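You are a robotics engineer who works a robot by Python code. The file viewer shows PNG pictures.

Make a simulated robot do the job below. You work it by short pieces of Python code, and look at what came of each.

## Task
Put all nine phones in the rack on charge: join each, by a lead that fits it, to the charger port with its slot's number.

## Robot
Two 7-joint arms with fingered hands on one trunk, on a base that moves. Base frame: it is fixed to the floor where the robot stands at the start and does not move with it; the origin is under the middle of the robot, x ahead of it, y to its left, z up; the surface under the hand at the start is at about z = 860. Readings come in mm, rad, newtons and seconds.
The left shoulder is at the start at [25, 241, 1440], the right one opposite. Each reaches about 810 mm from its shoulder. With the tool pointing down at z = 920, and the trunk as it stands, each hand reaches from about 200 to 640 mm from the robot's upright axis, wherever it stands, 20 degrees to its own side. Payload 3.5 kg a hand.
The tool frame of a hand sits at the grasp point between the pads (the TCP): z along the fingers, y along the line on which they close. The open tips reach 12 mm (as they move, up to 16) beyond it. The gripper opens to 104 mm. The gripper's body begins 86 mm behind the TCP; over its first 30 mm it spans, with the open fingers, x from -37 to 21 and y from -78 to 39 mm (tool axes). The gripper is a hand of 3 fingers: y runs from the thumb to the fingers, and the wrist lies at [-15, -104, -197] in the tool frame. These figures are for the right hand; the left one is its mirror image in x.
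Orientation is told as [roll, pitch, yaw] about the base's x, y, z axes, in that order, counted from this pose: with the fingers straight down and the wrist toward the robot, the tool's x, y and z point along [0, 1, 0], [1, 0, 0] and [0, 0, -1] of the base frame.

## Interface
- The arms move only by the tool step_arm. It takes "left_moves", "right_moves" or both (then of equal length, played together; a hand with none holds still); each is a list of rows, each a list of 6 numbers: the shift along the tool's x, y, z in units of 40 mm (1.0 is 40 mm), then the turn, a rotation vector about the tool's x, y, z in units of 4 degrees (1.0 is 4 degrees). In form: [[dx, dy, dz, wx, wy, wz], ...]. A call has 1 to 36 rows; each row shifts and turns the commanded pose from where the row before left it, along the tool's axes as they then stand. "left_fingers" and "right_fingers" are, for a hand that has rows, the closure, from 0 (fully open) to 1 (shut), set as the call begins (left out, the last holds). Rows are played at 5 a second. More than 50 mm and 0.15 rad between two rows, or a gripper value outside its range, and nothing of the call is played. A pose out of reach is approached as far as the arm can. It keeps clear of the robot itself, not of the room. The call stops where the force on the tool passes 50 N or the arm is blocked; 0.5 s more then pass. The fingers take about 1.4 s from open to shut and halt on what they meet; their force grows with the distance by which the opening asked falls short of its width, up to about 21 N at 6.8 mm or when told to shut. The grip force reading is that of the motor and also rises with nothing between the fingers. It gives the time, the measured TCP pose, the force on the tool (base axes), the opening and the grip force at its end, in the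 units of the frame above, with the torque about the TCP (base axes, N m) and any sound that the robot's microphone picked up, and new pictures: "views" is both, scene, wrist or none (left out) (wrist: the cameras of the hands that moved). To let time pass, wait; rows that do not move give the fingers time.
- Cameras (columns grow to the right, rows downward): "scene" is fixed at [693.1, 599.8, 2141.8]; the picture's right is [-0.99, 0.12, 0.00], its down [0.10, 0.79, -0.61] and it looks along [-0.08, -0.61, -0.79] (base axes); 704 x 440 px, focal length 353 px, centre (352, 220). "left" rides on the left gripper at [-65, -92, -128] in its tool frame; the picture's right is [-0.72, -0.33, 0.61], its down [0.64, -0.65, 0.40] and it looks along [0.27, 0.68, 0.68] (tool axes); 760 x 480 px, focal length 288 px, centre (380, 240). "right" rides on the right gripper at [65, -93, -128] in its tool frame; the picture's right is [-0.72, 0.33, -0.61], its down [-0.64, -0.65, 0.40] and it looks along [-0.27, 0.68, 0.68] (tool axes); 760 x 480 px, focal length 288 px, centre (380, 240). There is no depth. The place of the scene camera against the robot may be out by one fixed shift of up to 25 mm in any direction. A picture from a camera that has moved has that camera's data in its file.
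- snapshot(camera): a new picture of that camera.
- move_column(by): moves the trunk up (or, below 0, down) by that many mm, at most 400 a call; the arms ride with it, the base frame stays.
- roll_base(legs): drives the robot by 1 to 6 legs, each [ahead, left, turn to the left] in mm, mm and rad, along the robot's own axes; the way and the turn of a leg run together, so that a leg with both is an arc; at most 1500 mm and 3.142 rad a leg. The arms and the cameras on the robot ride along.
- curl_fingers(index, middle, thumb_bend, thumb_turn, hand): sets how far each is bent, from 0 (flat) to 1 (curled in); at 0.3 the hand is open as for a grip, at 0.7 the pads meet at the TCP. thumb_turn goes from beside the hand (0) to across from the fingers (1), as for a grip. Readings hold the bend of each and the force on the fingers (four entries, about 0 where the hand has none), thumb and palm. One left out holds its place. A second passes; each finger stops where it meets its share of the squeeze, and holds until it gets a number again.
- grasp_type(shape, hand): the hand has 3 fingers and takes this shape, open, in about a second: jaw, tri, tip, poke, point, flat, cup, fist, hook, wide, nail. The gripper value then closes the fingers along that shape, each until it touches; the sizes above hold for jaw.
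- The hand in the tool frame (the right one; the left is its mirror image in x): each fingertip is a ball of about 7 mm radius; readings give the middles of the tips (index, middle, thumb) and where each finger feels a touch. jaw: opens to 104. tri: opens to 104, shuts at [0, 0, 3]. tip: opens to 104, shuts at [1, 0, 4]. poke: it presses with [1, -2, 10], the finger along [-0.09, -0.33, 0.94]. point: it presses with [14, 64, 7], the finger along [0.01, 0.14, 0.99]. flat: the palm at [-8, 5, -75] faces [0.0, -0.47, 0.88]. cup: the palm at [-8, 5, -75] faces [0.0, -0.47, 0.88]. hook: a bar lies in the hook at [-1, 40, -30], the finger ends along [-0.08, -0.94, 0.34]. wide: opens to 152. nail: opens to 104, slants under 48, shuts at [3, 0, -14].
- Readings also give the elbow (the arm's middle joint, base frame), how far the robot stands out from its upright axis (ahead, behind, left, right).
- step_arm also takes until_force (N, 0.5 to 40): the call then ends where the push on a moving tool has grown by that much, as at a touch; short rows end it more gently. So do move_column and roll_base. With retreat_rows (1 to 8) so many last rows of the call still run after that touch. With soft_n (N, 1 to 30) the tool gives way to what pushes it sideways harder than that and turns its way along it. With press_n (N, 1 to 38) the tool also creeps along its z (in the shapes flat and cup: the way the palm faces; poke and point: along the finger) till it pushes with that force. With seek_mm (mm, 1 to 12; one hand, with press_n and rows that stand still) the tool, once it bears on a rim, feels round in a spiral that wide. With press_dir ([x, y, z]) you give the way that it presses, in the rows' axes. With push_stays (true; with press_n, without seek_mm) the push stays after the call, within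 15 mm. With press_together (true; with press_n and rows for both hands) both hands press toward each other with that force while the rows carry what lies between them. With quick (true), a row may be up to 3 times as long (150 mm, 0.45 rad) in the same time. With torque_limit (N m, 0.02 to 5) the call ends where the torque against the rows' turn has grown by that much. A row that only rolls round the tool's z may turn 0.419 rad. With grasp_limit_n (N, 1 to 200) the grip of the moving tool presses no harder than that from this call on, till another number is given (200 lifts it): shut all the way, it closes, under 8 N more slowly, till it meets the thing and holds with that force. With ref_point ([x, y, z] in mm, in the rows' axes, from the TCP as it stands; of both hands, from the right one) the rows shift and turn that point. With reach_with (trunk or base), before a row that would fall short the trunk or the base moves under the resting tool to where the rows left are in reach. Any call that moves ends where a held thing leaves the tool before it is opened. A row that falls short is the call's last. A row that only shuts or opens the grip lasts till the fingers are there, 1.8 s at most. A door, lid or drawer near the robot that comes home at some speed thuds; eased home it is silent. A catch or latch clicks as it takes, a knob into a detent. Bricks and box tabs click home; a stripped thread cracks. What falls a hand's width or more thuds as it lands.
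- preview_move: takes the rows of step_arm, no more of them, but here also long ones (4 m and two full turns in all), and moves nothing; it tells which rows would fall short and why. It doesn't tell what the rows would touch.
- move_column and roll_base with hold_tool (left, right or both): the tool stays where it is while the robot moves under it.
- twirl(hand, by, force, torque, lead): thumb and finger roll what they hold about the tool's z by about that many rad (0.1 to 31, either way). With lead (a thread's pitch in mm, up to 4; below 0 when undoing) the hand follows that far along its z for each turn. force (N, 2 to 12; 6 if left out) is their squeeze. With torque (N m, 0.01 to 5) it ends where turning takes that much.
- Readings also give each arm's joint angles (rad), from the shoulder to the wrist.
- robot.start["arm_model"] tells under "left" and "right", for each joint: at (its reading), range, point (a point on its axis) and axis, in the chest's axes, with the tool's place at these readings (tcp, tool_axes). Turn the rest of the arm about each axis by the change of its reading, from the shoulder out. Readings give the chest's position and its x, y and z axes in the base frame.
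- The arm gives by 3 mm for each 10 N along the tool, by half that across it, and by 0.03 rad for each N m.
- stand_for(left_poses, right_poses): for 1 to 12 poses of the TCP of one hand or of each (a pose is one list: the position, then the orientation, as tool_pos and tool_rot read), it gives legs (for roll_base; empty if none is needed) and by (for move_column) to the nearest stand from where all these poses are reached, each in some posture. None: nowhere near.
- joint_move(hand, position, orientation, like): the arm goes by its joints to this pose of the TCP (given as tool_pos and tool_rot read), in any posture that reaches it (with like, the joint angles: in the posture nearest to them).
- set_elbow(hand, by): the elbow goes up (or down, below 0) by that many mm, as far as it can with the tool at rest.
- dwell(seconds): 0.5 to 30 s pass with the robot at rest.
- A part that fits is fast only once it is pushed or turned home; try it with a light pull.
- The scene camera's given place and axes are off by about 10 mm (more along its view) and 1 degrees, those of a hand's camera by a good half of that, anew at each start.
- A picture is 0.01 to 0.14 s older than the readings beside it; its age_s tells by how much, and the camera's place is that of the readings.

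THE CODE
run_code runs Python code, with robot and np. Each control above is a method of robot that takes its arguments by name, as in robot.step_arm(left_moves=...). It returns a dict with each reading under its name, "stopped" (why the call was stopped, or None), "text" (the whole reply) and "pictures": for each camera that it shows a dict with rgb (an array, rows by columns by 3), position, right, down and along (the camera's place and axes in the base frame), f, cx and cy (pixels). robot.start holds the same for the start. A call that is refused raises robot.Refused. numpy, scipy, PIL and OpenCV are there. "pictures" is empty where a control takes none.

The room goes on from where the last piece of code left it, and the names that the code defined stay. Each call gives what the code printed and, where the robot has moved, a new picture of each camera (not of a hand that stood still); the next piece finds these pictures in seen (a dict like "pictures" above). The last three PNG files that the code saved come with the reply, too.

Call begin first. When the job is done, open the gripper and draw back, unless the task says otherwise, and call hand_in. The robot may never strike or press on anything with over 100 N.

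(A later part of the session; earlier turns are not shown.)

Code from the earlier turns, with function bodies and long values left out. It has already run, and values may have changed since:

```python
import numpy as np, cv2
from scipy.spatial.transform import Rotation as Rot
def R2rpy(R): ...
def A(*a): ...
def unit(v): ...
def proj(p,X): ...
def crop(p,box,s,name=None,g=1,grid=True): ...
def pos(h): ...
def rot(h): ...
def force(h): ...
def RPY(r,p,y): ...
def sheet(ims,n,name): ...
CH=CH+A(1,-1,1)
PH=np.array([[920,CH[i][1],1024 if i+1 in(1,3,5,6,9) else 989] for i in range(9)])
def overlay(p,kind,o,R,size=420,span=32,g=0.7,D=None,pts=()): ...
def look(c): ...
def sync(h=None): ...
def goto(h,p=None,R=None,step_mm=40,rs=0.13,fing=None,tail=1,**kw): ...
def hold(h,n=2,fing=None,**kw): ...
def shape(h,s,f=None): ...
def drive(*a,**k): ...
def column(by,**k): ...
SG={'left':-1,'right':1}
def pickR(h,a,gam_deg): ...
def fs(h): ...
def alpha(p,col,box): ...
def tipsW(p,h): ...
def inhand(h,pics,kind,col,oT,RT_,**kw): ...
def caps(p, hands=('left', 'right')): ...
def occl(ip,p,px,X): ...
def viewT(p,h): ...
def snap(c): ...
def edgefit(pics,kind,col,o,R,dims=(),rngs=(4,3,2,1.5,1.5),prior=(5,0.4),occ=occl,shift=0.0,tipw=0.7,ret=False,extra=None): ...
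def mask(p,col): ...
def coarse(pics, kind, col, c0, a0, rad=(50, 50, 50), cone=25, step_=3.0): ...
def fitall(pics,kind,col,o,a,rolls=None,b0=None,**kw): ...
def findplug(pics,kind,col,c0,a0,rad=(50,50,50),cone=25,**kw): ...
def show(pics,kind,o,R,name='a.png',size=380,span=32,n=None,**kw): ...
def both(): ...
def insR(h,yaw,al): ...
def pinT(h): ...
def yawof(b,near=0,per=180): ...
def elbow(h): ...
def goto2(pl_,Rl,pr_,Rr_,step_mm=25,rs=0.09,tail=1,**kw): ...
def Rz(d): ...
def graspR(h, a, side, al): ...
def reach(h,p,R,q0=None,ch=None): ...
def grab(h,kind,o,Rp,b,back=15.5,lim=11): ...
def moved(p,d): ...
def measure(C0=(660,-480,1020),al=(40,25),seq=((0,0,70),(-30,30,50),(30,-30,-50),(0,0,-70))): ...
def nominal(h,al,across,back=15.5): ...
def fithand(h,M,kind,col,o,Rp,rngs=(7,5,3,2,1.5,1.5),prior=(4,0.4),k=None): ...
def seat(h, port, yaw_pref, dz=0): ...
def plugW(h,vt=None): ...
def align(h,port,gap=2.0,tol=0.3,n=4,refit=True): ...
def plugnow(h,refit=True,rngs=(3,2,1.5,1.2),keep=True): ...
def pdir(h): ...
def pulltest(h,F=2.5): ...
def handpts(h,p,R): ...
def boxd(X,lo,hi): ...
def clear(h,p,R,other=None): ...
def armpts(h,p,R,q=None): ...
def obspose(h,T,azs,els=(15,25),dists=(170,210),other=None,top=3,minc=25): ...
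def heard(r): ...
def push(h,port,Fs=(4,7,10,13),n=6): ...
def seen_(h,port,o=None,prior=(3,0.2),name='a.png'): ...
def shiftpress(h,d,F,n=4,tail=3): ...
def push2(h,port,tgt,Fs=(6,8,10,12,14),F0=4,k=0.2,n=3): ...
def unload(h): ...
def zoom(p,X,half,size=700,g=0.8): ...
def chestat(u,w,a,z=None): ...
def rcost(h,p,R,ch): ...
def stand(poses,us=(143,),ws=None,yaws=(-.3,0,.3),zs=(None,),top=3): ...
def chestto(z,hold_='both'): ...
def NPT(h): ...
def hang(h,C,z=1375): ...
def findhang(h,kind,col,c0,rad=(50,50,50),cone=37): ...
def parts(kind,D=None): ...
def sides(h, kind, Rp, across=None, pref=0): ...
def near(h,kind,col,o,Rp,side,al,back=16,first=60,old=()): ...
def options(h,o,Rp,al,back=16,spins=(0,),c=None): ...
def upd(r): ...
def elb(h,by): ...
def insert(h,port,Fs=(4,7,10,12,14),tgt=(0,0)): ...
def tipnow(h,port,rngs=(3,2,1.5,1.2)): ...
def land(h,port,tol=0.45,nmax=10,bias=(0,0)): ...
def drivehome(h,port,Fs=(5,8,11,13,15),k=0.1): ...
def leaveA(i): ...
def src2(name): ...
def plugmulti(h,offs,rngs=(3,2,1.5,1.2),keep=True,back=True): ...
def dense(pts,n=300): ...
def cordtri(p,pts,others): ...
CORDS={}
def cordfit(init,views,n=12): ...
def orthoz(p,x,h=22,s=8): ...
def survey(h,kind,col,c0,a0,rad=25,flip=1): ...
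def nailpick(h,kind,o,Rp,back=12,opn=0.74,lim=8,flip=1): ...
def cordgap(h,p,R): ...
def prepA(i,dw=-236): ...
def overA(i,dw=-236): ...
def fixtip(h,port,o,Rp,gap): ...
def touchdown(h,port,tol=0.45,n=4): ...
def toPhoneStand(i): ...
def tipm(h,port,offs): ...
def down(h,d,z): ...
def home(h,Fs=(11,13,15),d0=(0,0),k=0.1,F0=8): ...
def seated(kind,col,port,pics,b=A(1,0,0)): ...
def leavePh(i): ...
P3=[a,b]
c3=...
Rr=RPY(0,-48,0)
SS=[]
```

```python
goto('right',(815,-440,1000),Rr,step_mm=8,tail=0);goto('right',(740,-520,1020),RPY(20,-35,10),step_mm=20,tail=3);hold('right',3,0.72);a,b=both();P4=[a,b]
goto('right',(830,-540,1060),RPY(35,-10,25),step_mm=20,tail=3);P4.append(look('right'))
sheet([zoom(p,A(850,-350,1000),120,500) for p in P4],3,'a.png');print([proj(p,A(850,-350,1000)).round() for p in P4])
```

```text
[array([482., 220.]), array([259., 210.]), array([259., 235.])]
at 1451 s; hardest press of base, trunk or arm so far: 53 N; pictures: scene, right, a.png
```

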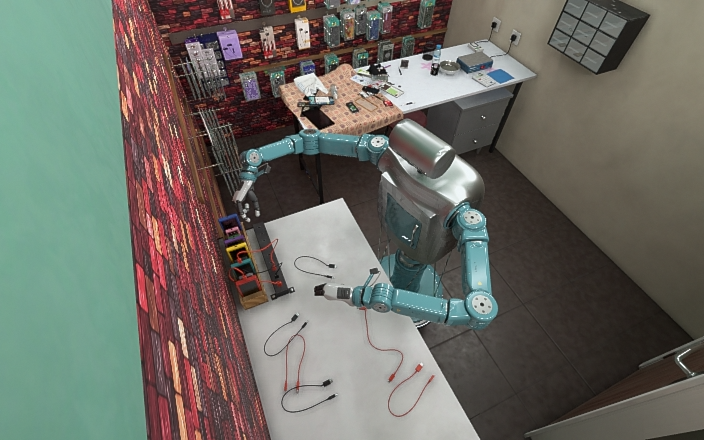

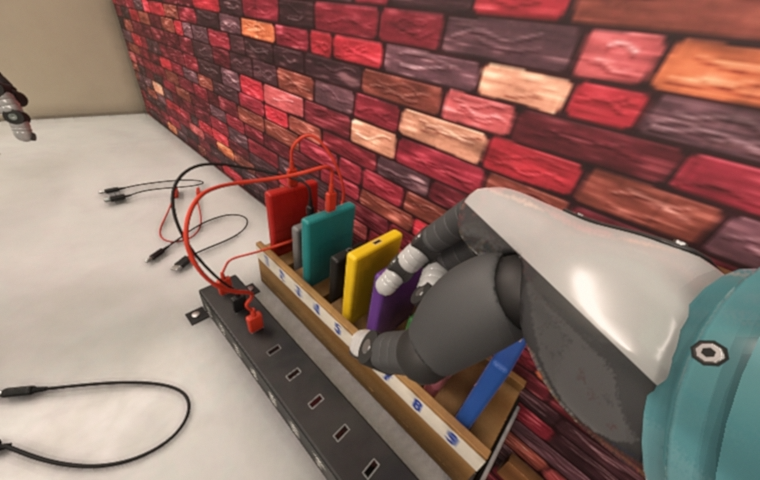

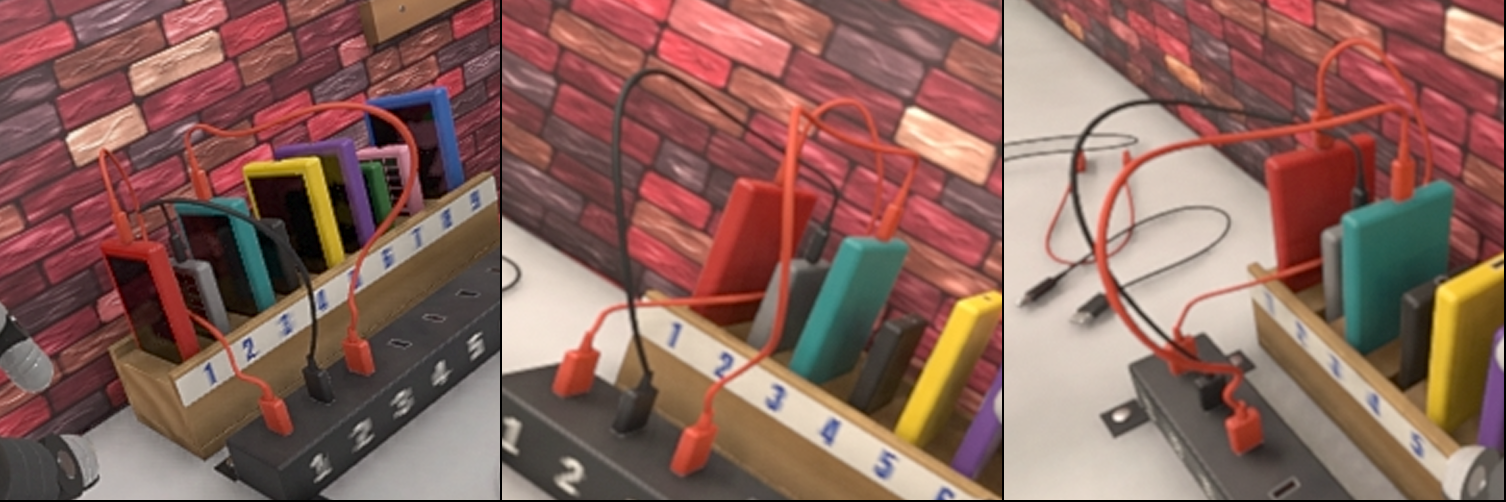

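```python
def zpts(p,X,half,size,pts,x0=0):
    c=proj(p,X);return [(c[0]-half+(x-x0)*2*half/size,c[1]-half+y*2*half/size) for x,y in pts]
X0=A(850,-350,1000)
V=[(P4[0],zpts(P4[0],X0,120,500,[(352,300),(362,255),(395,210),(412,160),(395,120),(350,105),(290,118),(235,133),(195,128)])),
   (P4[1],zpts(P4[1],X0,120,500,[(712,395),(745,370),(775,335),(785,270),(790,180),(797,110),(830,135),(880,150),(915,157)],502)),
   (P4[2],zpts(P4[2],X0,120,500,[(1235,375),(1170,355),(1120,310),(1100,245),(1115,185),(1170,148),(1270,132),(1350,120),(1400,105)],1004))]
c3=cordfit([CH[2]+A(0,0,33),(800,-390,965),(770,-410,1010),(790,-400,1070),(860,-390,1068),(912,-384,1078),PH[2]+A(0,0,33)],V,n=14)
print(c3.round());CORDS[3]=c3
```

```text
cord len 341.0 cost 17.7
[[ 817. -382.  930.]
 [ 813. -389.  955.]
 [ 809. -403.  976.]
 [ 794. -409.  997.]
 [ 780. -413. 1019.]
 [ 771. -410. 1043.]
 [ 775. -399. 1065.]
 [ 790. -383. 1077.]
 [ 813. -371. 1077.]
 [ 838. -369. 1072.]
 [ 864. -371. 1074.]
 [ 890. -377. 1075.]
 [ 913. -381. 1080.]
 [ 922. -382. 1056.]]
at 1451 s; hardest press of base, trunk or arm so far: 53 N; pictures: none, as the robot has not moved
```

```python
code='''
def pickstand(h,c0,a0,flip=1,**kw):
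    f=unit([a0[0],a0[1],0])*flip;R=pickR(h,f,0);c=A(c0[0],c0[1],866)
    P_=[(h,c-f*90+A(0,0,90),Rot.from_rotvec(R[:,1]*np.radians(20)*SG[h]).as_matrix()@R),(h,c+A(0,0,-12),R),(h,c+A(0,0,140),R)]
    k=dict(us=(40,90,140),yaws=(-.3,0,.3),zs=(1260,1330));k.update(kw);print('yaw',round(yawof(R[:,1],0,360)));return stand(P_,**k)
'''
open('lib40.py','w').write(code);exec(code)
goto2((640,-100,1100),RPY(-20,-15,0),(680,-580,1100),RPY(20,-10,10),step_mm=25)
s=pickstand('right',(624,-280),(-.81,.59),ws=(-400,-340,-280,-220,-160))
```

```text
yaw 54
stand [(np.float64(0.1), 140, -340, 0, 1260), (np.float64(0.22), 140, -280, 0, 1260), (np.float64(0.23), 140, -340, 0, 1330)]
at 1453 s; hardest press of base, trunk or arm so far: 53 N; pictures: scene, right, left
```

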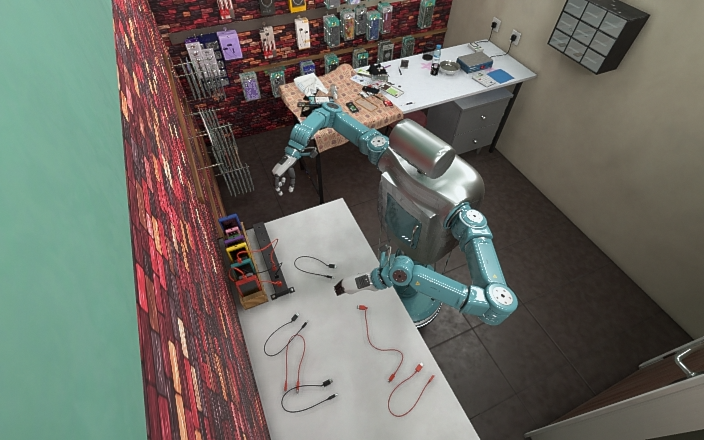

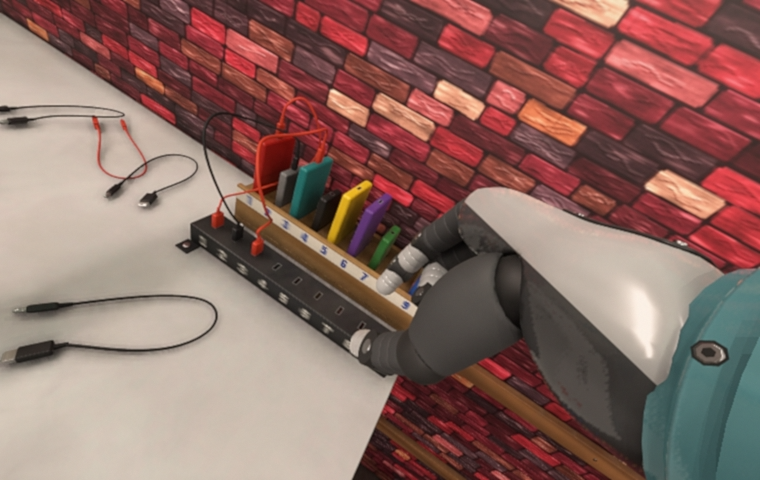

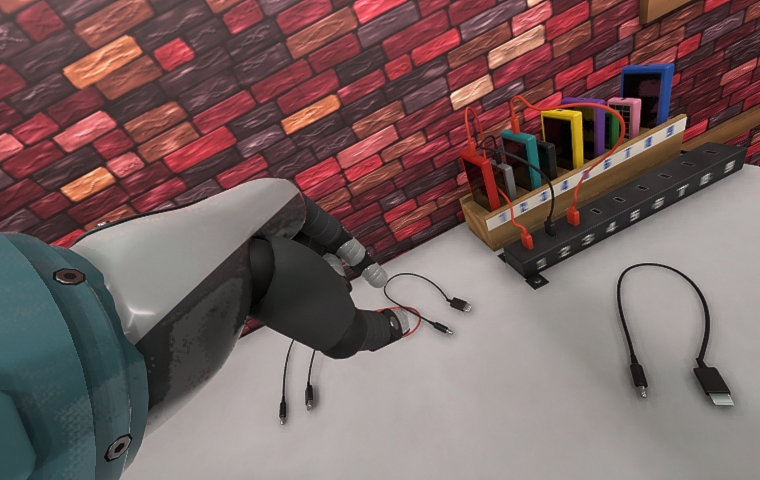

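```python
code='''
def survey(h,kind,col,c0,a0,rad=25,flip=1,d1=90,l1=20):
    a=unit([a0[0],a0[1],0]);f=a*flip;R=pickR(h,f,0);c=A(c0[0],c0[1],866);ps=[]
    W=[(c-f*d1+A(0,0,90),Rot.from_rotvec(R[:,1]*np.radians(l1)*SG[h]).as_matrix()@R),(c-f*25+A(0,0,45)+R[:,1]*10,Rot.from_rotvec(-R[:,1]*np.radians(10)*SG[h]).as_matrix()@R)]
    for p_,R_ in W:
        g=min(list(cordgap(h,p_,R_).values())+[clear(h,p_,R_)]);e=reach(h,p_,R_)['e']
        if g<15 or e>2:raise RuntimeError('survey pose: gap %s reach %s'%(g,e))
    for w_ in W:goto(h,*w_,step_mm=25,tail=3);ps.append(look(h))
    o,Rp,info=findplug(ps,kind,col,c,a,rad=(rad,rad,3),cone=25,shift=0.5);print('survey',o,'a',Rp[:,0],'b',Rp[:,1],info,[p['nloc'] for p in ps])
    return o,Rp,ps
'''
open('lib41.py','w').write(code);exec(code)
drive(120,-340,0,hold_tool='both');chestto(1280);shape('right','nail',0.74)
goto('right',(640,-400,1000),RPY(10,0,45),step_mm=25,tail=0)
o,Rp,ps=survey('right','B','black',(624,-280),(-.81,.59),d1=65,l1=14)
show(ps,'B',o,Rp,size=420,span=30)
```

```text
survey [ 615.07 -273.25  866.97] a [-0.81  0.58  0.01] b [ 0.31  0.45 -0.84] {'n': 191, 'med': 0.08, 'good': 167, 'sh': [[-0.1, 0.2], [0.1, -0.1]], 'alt': [167, 164], 'coarse': 0.99} [164, 129]
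at 1467 s; hardest press of base, trunk or arm so far: 53 N; pictures: scene, right, a.png
```

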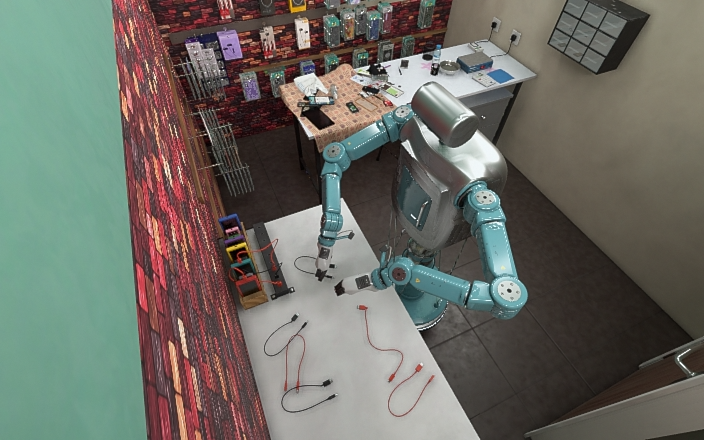

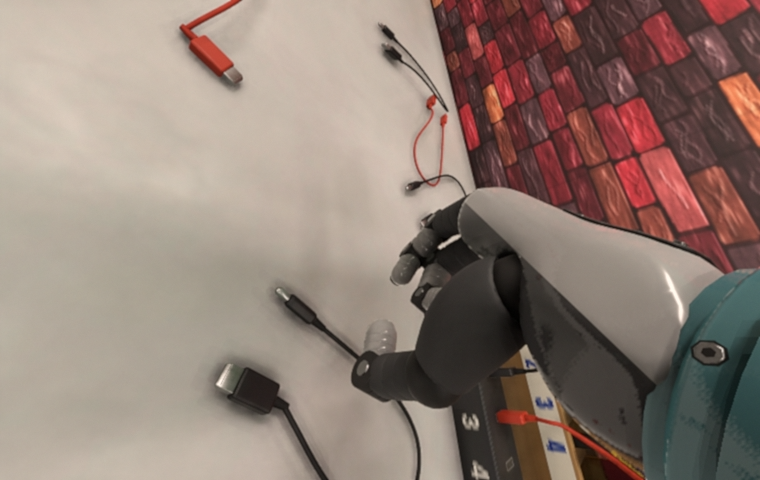

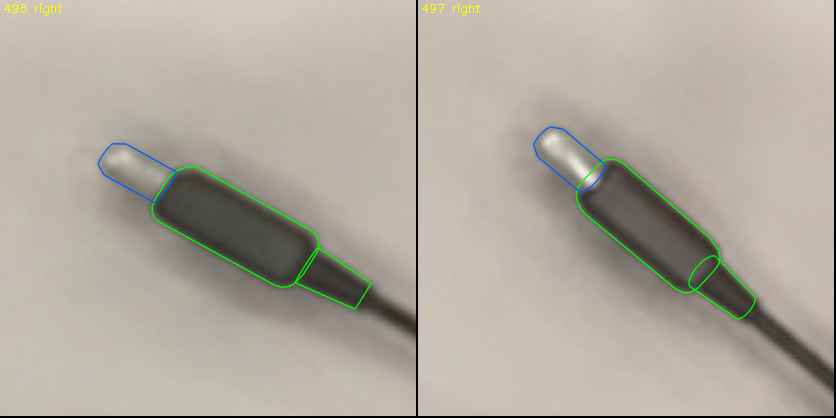

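```python
goto('left',(600,20,1100),RPY(-20,-10,0),step_mm=30,tail=0)
ok,ps=nailpick('right','B',o,Rp,opn=0.78,lim=7);print(ok)
if ok:
    goto('right',(615,-290,950),RPY(20,0,40),step_mm=8,rs=0.06);fs('right');upd(robot.dwell(seconds=10));fs('right');ps.append(snap('right'))
sheet([zoom(p,p['hands']['right'][0]+p['hands']['right'][1]@NPT('right'),50,340) for p in ps],4,'a.png')
```

```text
nail corr [ -1.71  -0.54 -23.18]
tips z 871.4
tips z 871.5
tips z 871.1
right w 5.3 gf 5.7 ff [7.0, 0.0, 0.0, 0.0, 4.8, 0.0] tips [[3.8, 7.9, -12.8], [-9.7, -2.8, -57.8], [3.6, -12.9, -16.1]] touch ['right_touch: [[4.3, 6.0, -10.0], -, [1.9, -6.5, -15.5]]'] F [0.7 0.6 3. ]
right w 4.9 gf 7.1 ff [6.2, 0.1, 0.0, 0.1, 6.2, 0.0] tips [[3.6, 7.6, -13.5], [-9.6, -2.7, -57.8], [3.6, -12.9, -16.1]] touch ['right_touch: [[2.7, 3.3, -10.7], -, [3.2, -7.0, -14.8]]'] F [ 0.2 -0.1  0.1]
True
right w 4.8 gf 6.8 ff [6.3, 0.0, 0.0, 0.1, 6.3, 0.0] tips [[3.6, 7.6, -13.5], [-9.6, -2.7, -57.8], [3.6, -12.9, -16.1]] touch ['right_touch: [[3.3, 3.1, -10.7], -, [2.9, -6.7, -13.8]]'] F [ 0.1 -1.3  0. ]
right w 4.1 gf 7.2 ff [6.2, 0.1, 0.1, 0.0, 5.3, 0.1] tips [[4.2, 7.0, -14.1], [-8.6, -1.8, -59.4], [2.7, -12.0, -15.2]] touch ['right_touch: [[2.7, 3.9, -12.4], -, [2.8, -7.1, -12.6]]'] F [-1.3 -0.8 -0.2]
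at 1498 s; hardest press of base, trunk or arm so far: 53 N; pictures: scene, right, left, a.png
```

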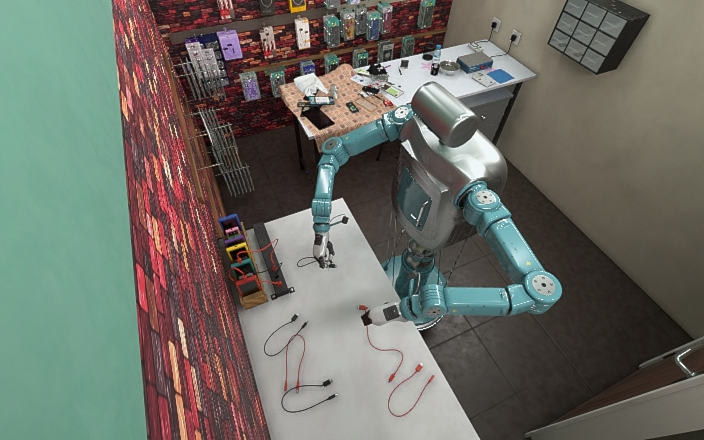

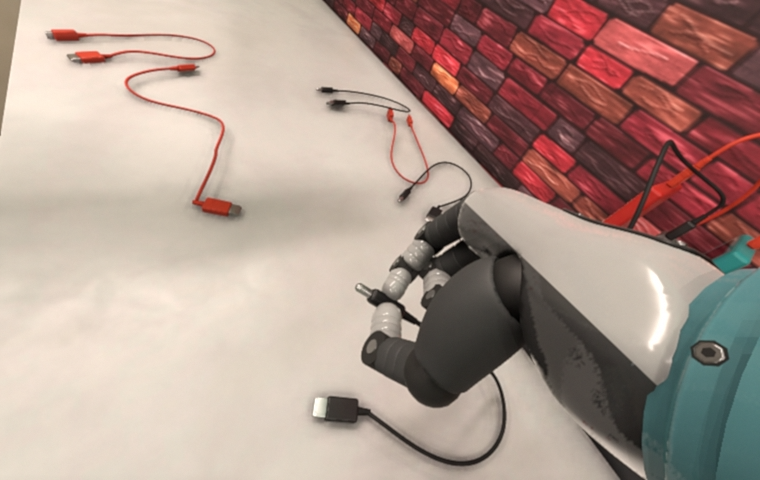

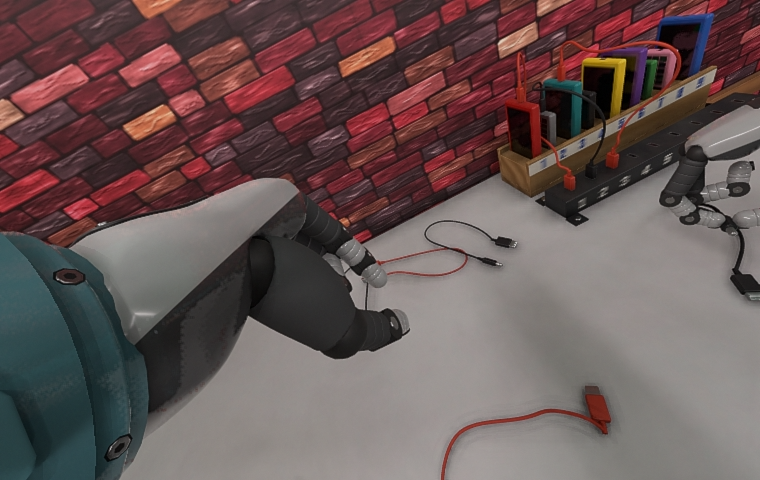

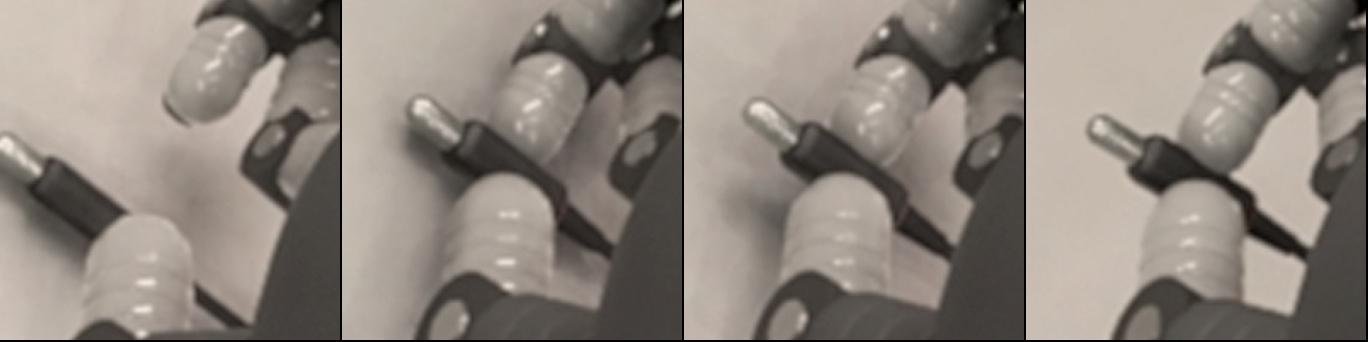

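```python
drive(70,-380,0,hold_tool='both');chestto(1330)
print(reach('right',(590,-300,1345),RPY(90,0,0)))
hang('right',(590,-300),z=1345)
goto('left',(600,-120,1020),RPY(-25,0,0),step_mm=30);upd(robot.dwell(seconds=10));fs('right')
o,Rp,ps=findhang('left','A','black',(590,-305,1000),cone=37,rad=(50,50,40))
options('left',o,Rp,37);show(ps,'A',o,Rp,size=420,span=45);fs('right')
```

```text
{'e': 0.0, 'mg': 0.62, 'j': 1, 'q': array([ 0.91,  0.22, -0.63,  1.86,  0.75, -0.77,  1.67]), 'el': array([ 354., -667., 1150.]), 'wr': array([ 486., -497., 1330.])}
right w 3.9 gf 7.2 ff [4.6, 0.0, 0.0, 0.0, 5.9, 0.0] tips [[4.1, 7.1, -14.1], [-8.6, -1.8, -59.4], [2.6, -11.4, -16.5]] touch ['right_touch: [[2.7, 3.1, -8.1], -, [3.0, -6.7, -9.0]]'] F [ 0.2  0.2 -0.7]
right w 1.3 gf 6.9 ff [5.8, 0.0, 0.0, 0.0, 6.0, 0.0] tips [[3.8, 6.2, -12.7], [-8.6, -1.8, -59.4], [3.0, -11.2, -15.0]] touch ['right_touch: [[2.7, 1.8, -9.1], -, [0.8, -6.7, -8.4]]'] F [-0.5 -0.4 -0.7]
hanging [ 578.06 -314.36  992.66] a [ 0.01 -0.02 -1.  ] b [-0.72 -0.69  0.01] c [-0.69  0.72 -0.02] {'n': 282, 'med': 0.18, 'good': 280, 'sh': [[-0.9, 1.1], [3.5, -2.2]], 'alt': [280, 279, 124, 82], 'coarse': 0.99}
spin 0 k 2 s -1 across W rpy [-38.   0.  44.] cord dir [ 0.62 -0.01 -0.79] e 0.0 mg 0.52 el [ 268.  -59. 1085.] wr [ 411. -289. 1155.]
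spin 0 k 1 s 1 across T rpy [-37.  -1. -46.] cord dir [ 0.61  0.02 -0.8 ] e 0.0 mg 0.72 el [ 364.  -12. 1223.] wr [ 600. -146. 1154.]
right w 1.1 gf 6.7 ff [6.0, 0.1, 0.1, 0.0, 5.5, 0.0] tips [[3.8, 6.2, -12.7], [-8.6, -1.8, -59.4], [3.0, -11.2, -15.0]] touch ['right_touch: [[2.0, 1.7, -8.7], -, [-0.3, -7.2, -8.1]]'] F [ 0.7 -0.2 -0.1]
at 1524 s; hardest press of base, trunk or arm so far: 53 N; pictures: scene, right, left, a.png
```

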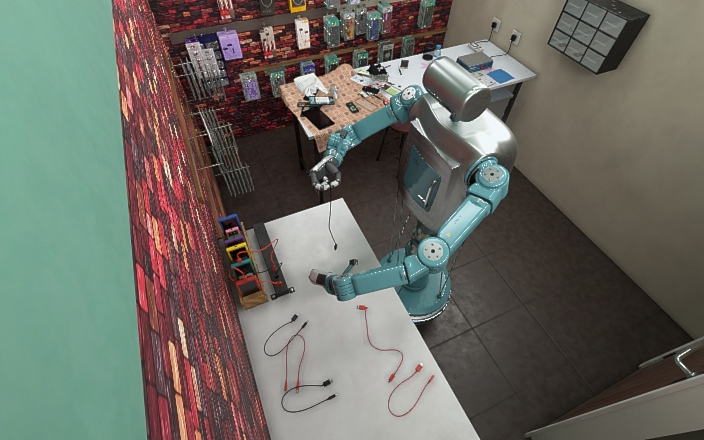

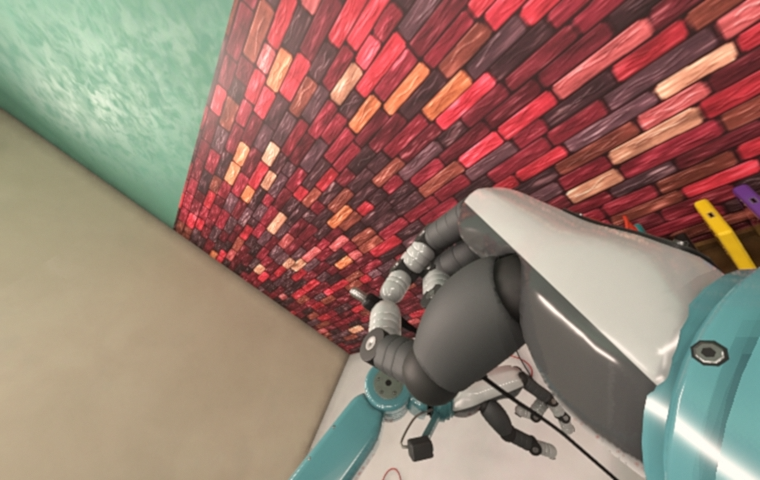

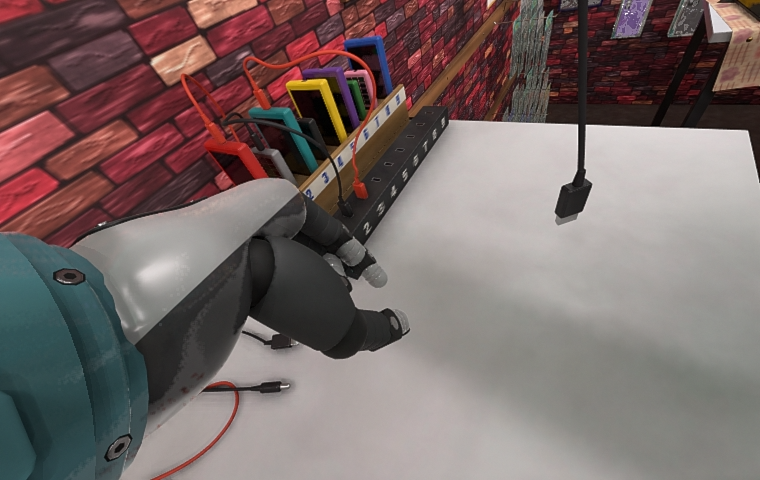

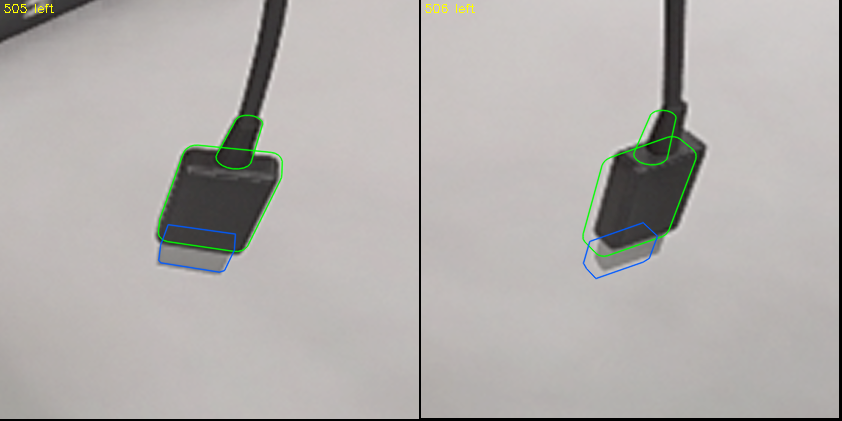

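```python
o2,R2,ps2=near('left','A','black',o,Rp,Rp[:,1],37,old=ps,first=45);fs('right')
pg=grab('left','A',o2,R2,ps2[1],back=16,lim=11);fs('right')
sheet([overlay(ps2[1],'A',o2,R2,size=400,span=35)]+[zoom(p,o2-12*R2[:,0],50,400) for p in pg],3,'a.png')
```

```text
near: moved [ 0.36 -3.48  0.55] [ 2. -2.  0.] {'n': 472, 'med': 0.16, 'good': 455, 'sh': [[-4.5, 1.9], [2.7, -0.4], [4.0, -1.6], [4.0, -3.9]]} {'n': 32, 'med': 0.17, 'good': 27}
right w 1.0 gf 7.1 ff [6.1, 0.1, 0.1, 0.0, 6.0, 0.0] tips [[3.8, 6.2, -12.7], [-8.6, -1.8, -59.4], [4.0, -11.0, -16.3]] touch ['right_touch: [[0.0, 1.2, -6.9], -, [-1.5, -5.9, -7.9]]'] F [-0.2 -0.5 -0.3]
go in [-15.53 -19.98   1.46]
left w 0.0 gf 4.8 ff [5.8, 0.1, 0.1, 0.0, 5.8, 0.1] tips [[-1.2, 5.6, 5.0], [8.9, -4.2, -56.4], [-0.4, -12.5, 2.4]] touch ['left_touch: [[-1.2, 1.9, 4.2], -, [0.0, -6.5, 4.7]]'] F [-0.  -0.4  0.1]
left w 0.0 gf 10.9 ff [11.0, 0.0, 0.0, 0.0, 11.0, 0.1] tips [[-1.2, 5.6, 5.0], [9.1, -1.8, -59.4], [-0.2, -11.5, 2.9]] touch ['left_touch: [[-1.6, 1.7, 4.6], -, [-1.4, -5.9, 4.0]]'] F [-0.9  0.2  0.7]
right w 1.1 gf 6.5 ff [5.8, 0.1, 0.1, 0.0, 5.8, 0.0] tips [[3.8, 6.2, -12.7], [-8.6, -1.8, -59.4], [3.5, -10.9, -14.9]] touch ['right_touch: [[-1.4, 1.8, -6.8], -, [-0.4, -6.7, -8.2]]'] F [ 0.  -0.9  0.1]
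at 1532 s; hardest press of base, trunk or arm so far: 53 N; pictures: scene, left, a.png
```

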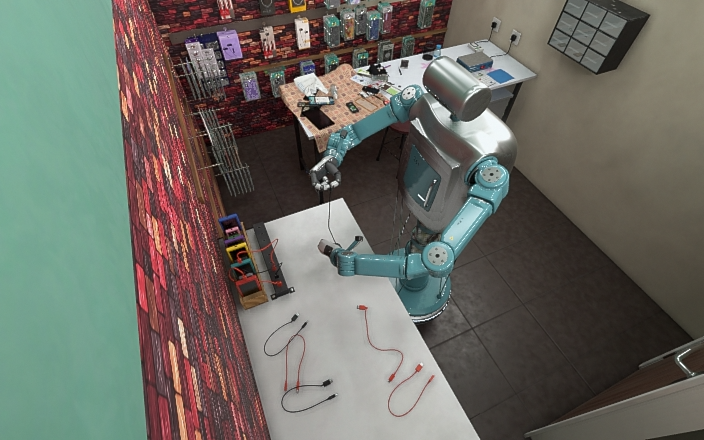

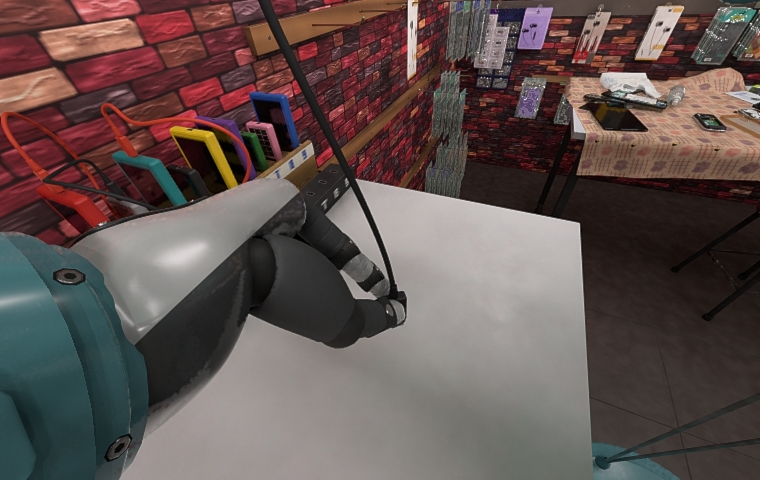

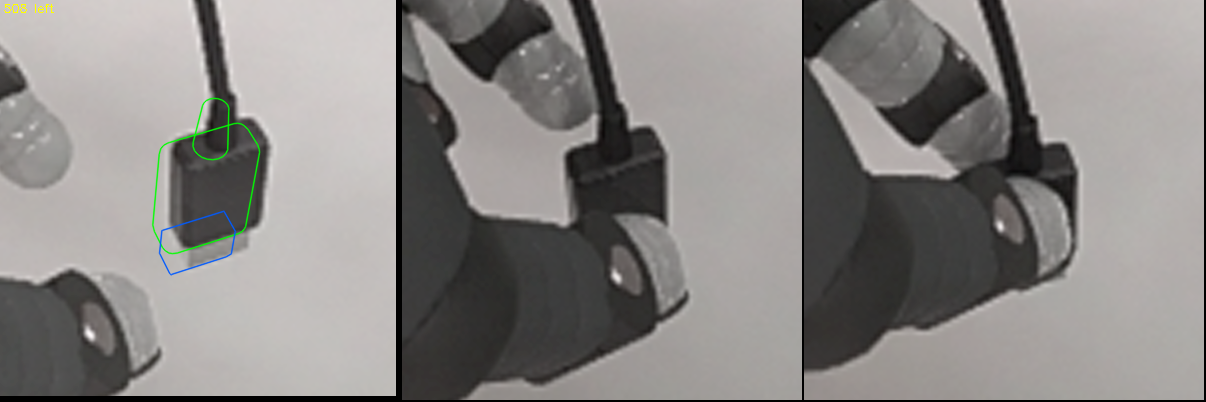

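```python
goto2((600,-280,1080),RPY(-20,-5,-15),(600,-420,1270),RPY(90,0,0),step_mm=15,rs=0.07,tail=0)
goto2((620,-290,1130),RPY(-30,0,0),(620,-420,1130),RPY(45,0,0),step_mm=15,rs=0.07,tail=3)
a,b=both();fs('left');fs('right');G=pos('left')+rot('left')@pinT('left')
sheet([zoom(a,G,45,500),zoom(b,G,45,500)],2,'a.png')
```

```text
left w 0.0 gf 11.1 ff [10.9, 0.1, 0.0, 0.0, 10.9, 0.0] tips [[-1.2, 5.6, 5.0], [9.1, -1.8, -59.4], [-0.2, -11.5, 2.9]] touch ['left_touch: [[-0.6, 2.3, 4.4], -, [-0.9, -6.1, 4.0]]'] F [-0.6  0.6  0.5]
right w 0.8 gf 6.8 ff [6.1, 0.0, 0.0, 0.0, 5.5, 0.0] tips [[4.5, 7.0, -11.6], [-8.6, -1.8, -59.4], [2.5, -10.3, -16.2]] touch ['right_touch: [[0.4, 2.2, -6.8], -, [-0.9, -6.4, -8.0]]'] F [0.  0.7 0.4]
at 1538 s; hardest press of base, trunk or arm so far: 53 N; pictures: scene, right, left, a.png
```

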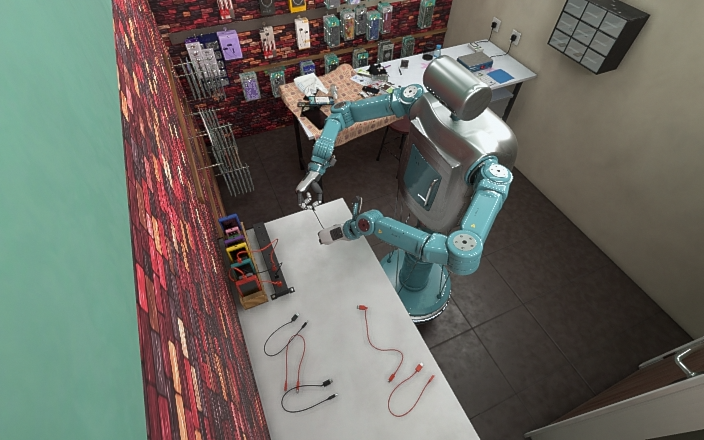

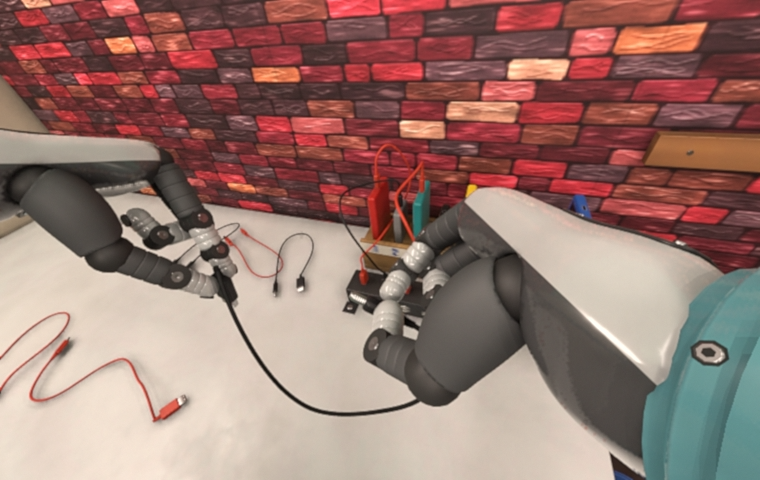

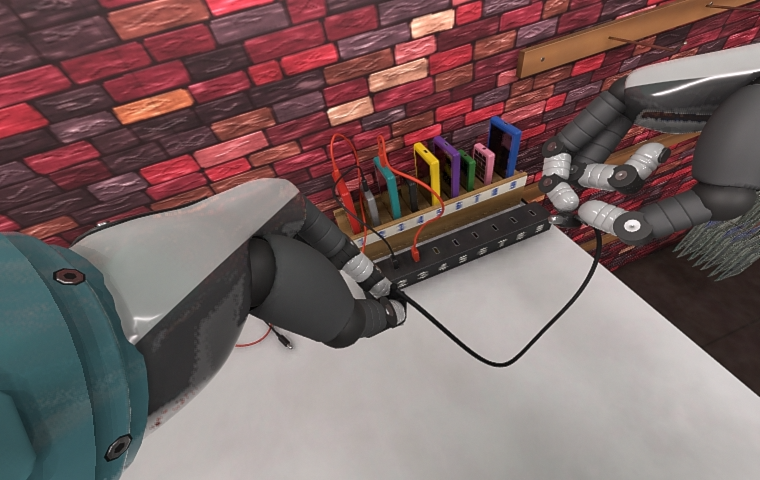

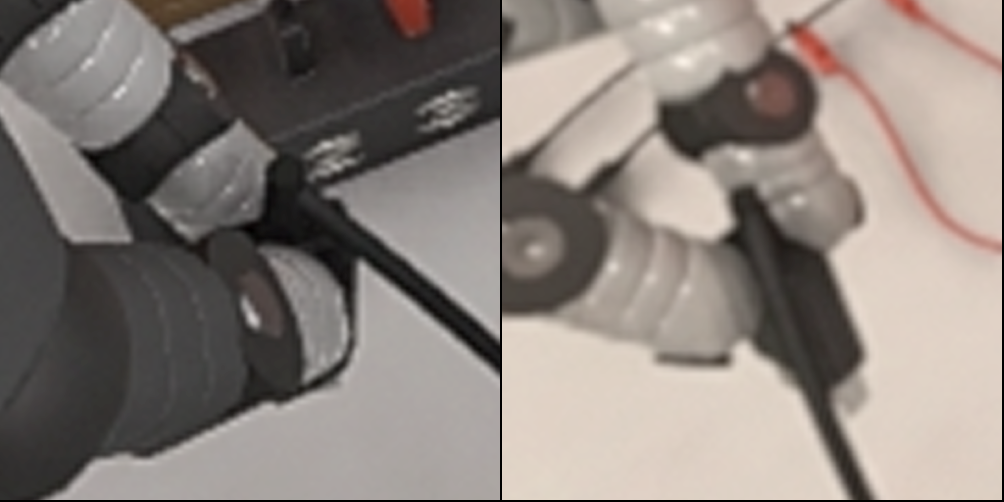

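```python
goto2((600,-290,1290),RPY(-5,-10,0),(600,-400,1090),RPY(85,0,0),step_mm=15,rs=0.07,tail=2);fs('right')
hold('right',4,0.55);sync('right');goto('right',(600,-500,1090),step_mm=15);shape('right','tip',0.72);goto('right',(610,-480,1020),RPY(25,0,0),step_mm=25)
upd(robot.dwell(seconds=28));fs('left')
o,Rp,ps=findhang('right','B','black',(600,-320,1000),cone=50,rad=(50,50,50))
show(ps,'B',o,Rp,size=420,span=45)
```

```text
STOP stopped in row 12 (right hand): the held thing left the tool; the commanded pose is now the measured one
right w 0.0 gf 6.7 ff [0.0, 0.0, 0.1, 0.0, 0.0, 0.1] tips [[4.2, 3.6, -13.9], [-8.6, -1.8, -59.4], [2.9, -8.3, -16.0]] touch [] F [-1.1  0.4 -0.1]
left w 0.1 gf 11.2 ff [9.0, 0.0, 0.1, 0.1, 9.0, 0.0] tips [[-8.1, 3.6, 5.0], [9.1, -1.8, -59.4], [2.3, -9.7, 2.7]] touch ['left_touch: [[-4.8, 1.7, 3.7], -, [-1.1, -5.4, 4.1]]'] F [0.4 0.1 0.3]
hanging [ 599.15 -306.36  947.64] a [ 0.31 -0.07 -0.95] b [ 0.49 -0.84  0.23] c [-0.82 -0.53 -0.23] {'n': 165, 'med': 0.11, 'good': 155, 'sh': [[0.7, 0.3], [-1.1, -0.2]], 'alt': [155, 149], 'coarse': 0.9}
at 1582 s; hardest press of base, trunk or arm so far: 53 N; pictures: scene, right, left, a.png
```

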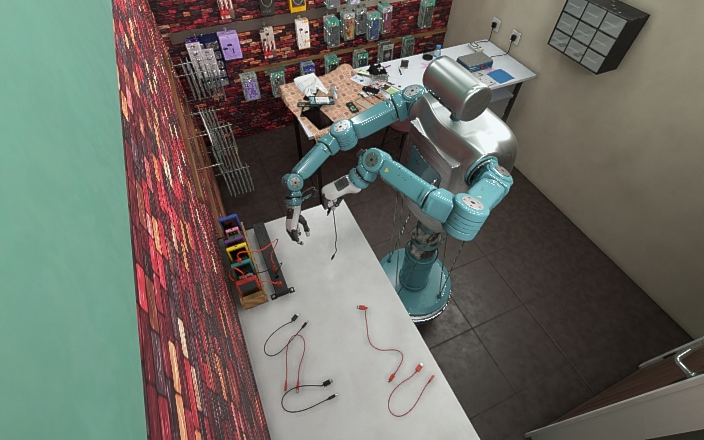

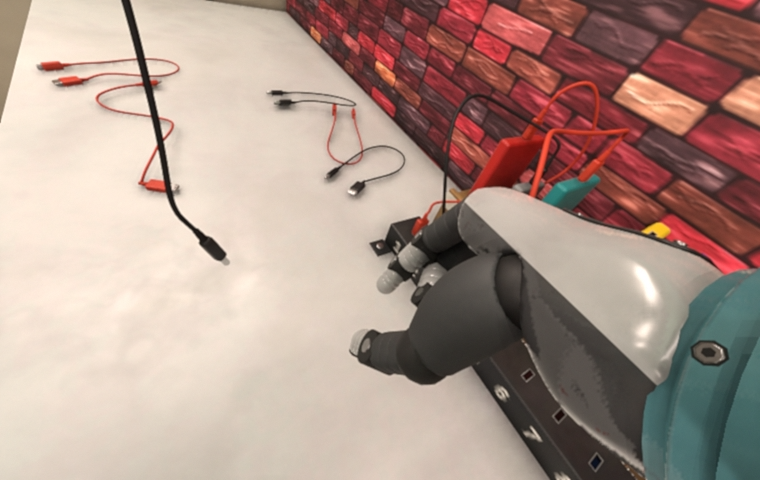

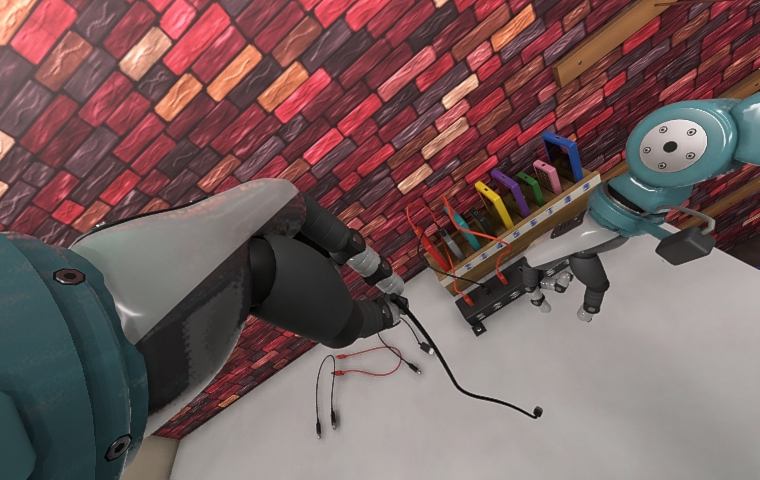

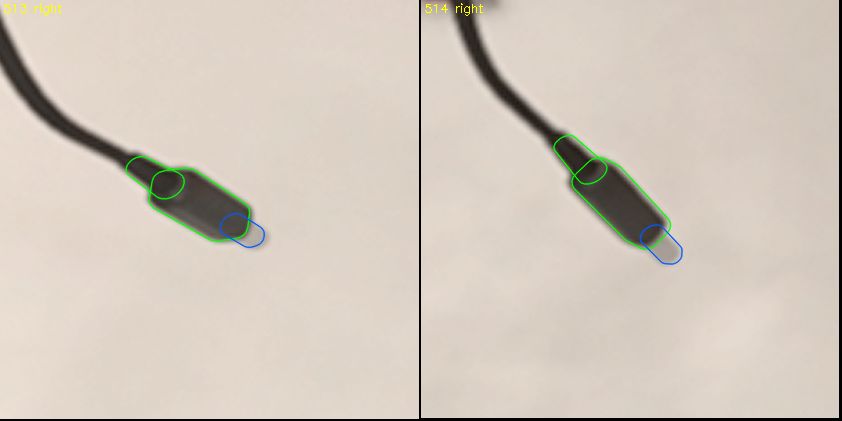

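```python
hold('left',1,1.0,grasp_limit_n=7);fs('left')
s=sides('right','B',Rp)
o2,R2,ps2=near('right','B','black',o,Rp,s,25,old=ps,first=45)
pg=grab('right','B',o2,R2,ps2[1],back=16,lim=8);fs('left')
sheet([overlay(ps2[1],'B',o2,R2,size=400,span=35)]+[zoom(p,o2-12*R2[:,0],50,400) for p in pg],3,'a.png')
```

```text
left w 0.0 gf 7.6 ff [9.3, 0.0, 0.1, 0.1, 9.4, 0.1] tips [[-0.4, 4.9, 3.5], [9.1, -1.8, -59.4], [2.2, -12.1, 3.6]] touch ['left_touch: [[-0.4, 1.3, 3.9], -, [1.3, -6.7, 3.6]]'] F [-0.4 -0.2 -1.2]
grasp yaw 33
near: moved [ 0.08  1.23 -1.89] [-4.  0. -8.] {'n': 291, 'med': 0.19, 'good': 223, 'sh': [[1.3, 0.2], [-1.9, 0.1], [1.3, 0.0], [-1.2, -0.1]]} {'n': 75, 'med': 0.14, 'good': 75}
go in [-10.42  20.8   -7.62]
right w 0.0 gf 5.2 ff [0.0, 0.0, 0.0, 0.0, 0.0, 0.0] tips [[2.5, 0.1, 3.1], [-9.2, -4.5, -47.5], [-0.4, -7.6, 3.7]] touch [] F [ 0.3 -0.2  0.1]
right w 0.0 gf 8.4 ff [0.0, 0.0, 0.1, 0.1, 0.1, 0.1] tips [[3.2, -1.1, 3.0], [-9.5, -3.1, -56.5], [-2.6, -5.3, 3.2]] touch [] F [-0.4 -0.4  0.6]
left w 0.0 gf 7.1 ff [8.1, 0.0, 0.0, 0.0, 8.2, 0.1] tips [[-2.2, 3.7, 4.2], [9.1, -1.8, -59.4], [6.4, -12.7, 3.1]] touch ['left_touch: [[0.2, -0.4, 4.6], -, [2.8, -8.6, 3.4]]'] F [ 0.2  0.6 -0.3]
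at 1594 s; hardest press of base, trunk or arm so far: 53 N; pictures: scene, right, a.png
```

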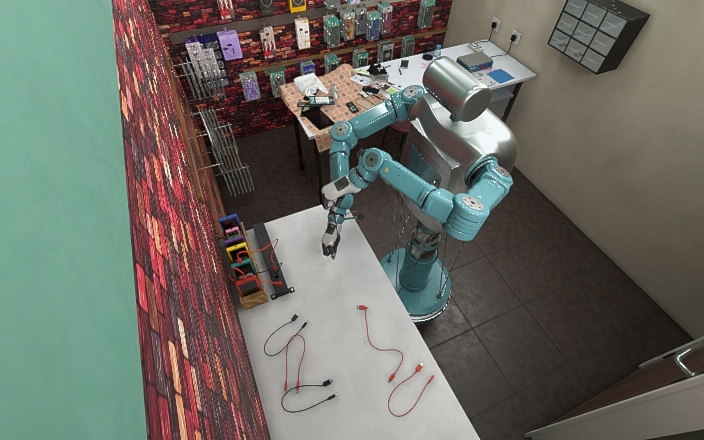

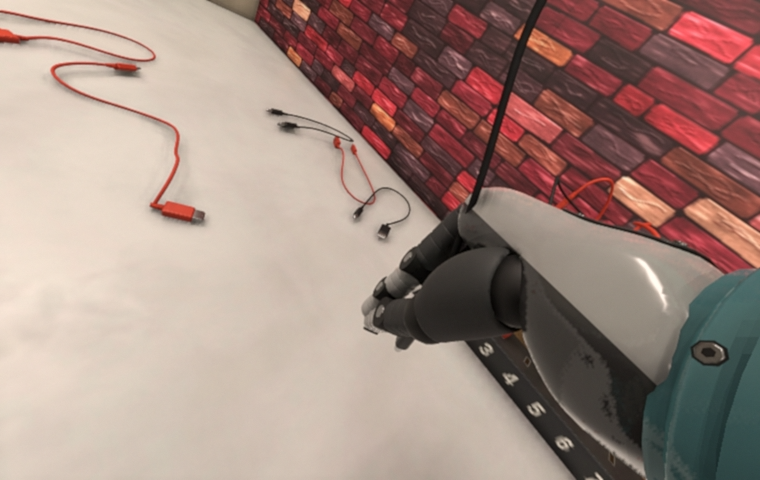

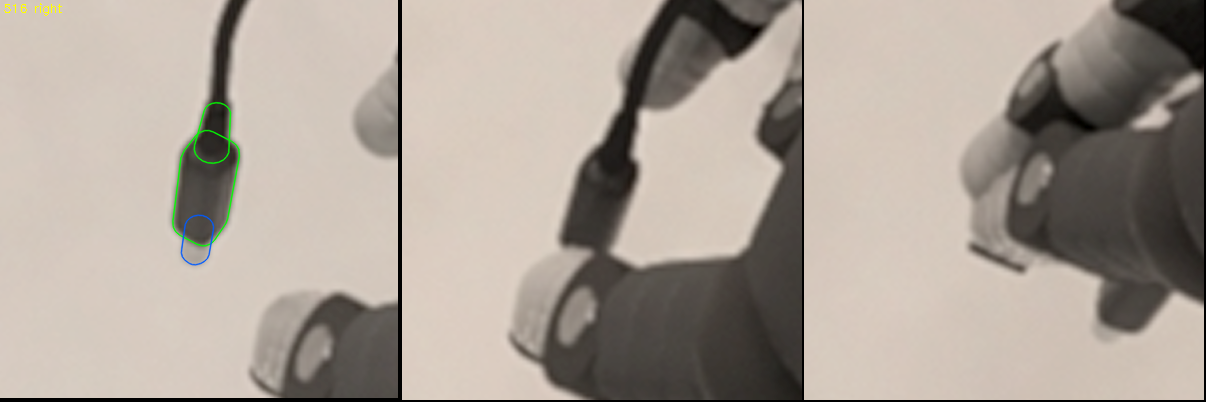

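```python
a=snap('left');b=snap('right');G=pos('right');fs('left')
sheet([zoom(a,G+A(0,0,40),70,600),zoom(b,G,110,600)],2,'a.png');print(pos('left'),pos('right'),np.degrees(R2rpy(rot('right'))))
```

```text
left w 0.0 gf 7.1 ff [8.1, 0.0, 0.0, 0.0, 8.2, 0.1] tips [[-2.2, 3.7, 4.2], [9.1, -1.8, -59.4], [6.4, -12.7, 3.1]] touch ['left_touch: [[0.2, -0.4, 4.6], -, [2.8, -8.6, 3.4]]'] F [ 0.2  0.6 -0.3]
[ 600.53 -289.48 1281.  ] [ 595.08 -301.63  965.1 ] [ 11.57 -13.41  33.17]
at 1597 s; hardest press of base, trunk or arm so far: 53 N; pictures: a.png
```

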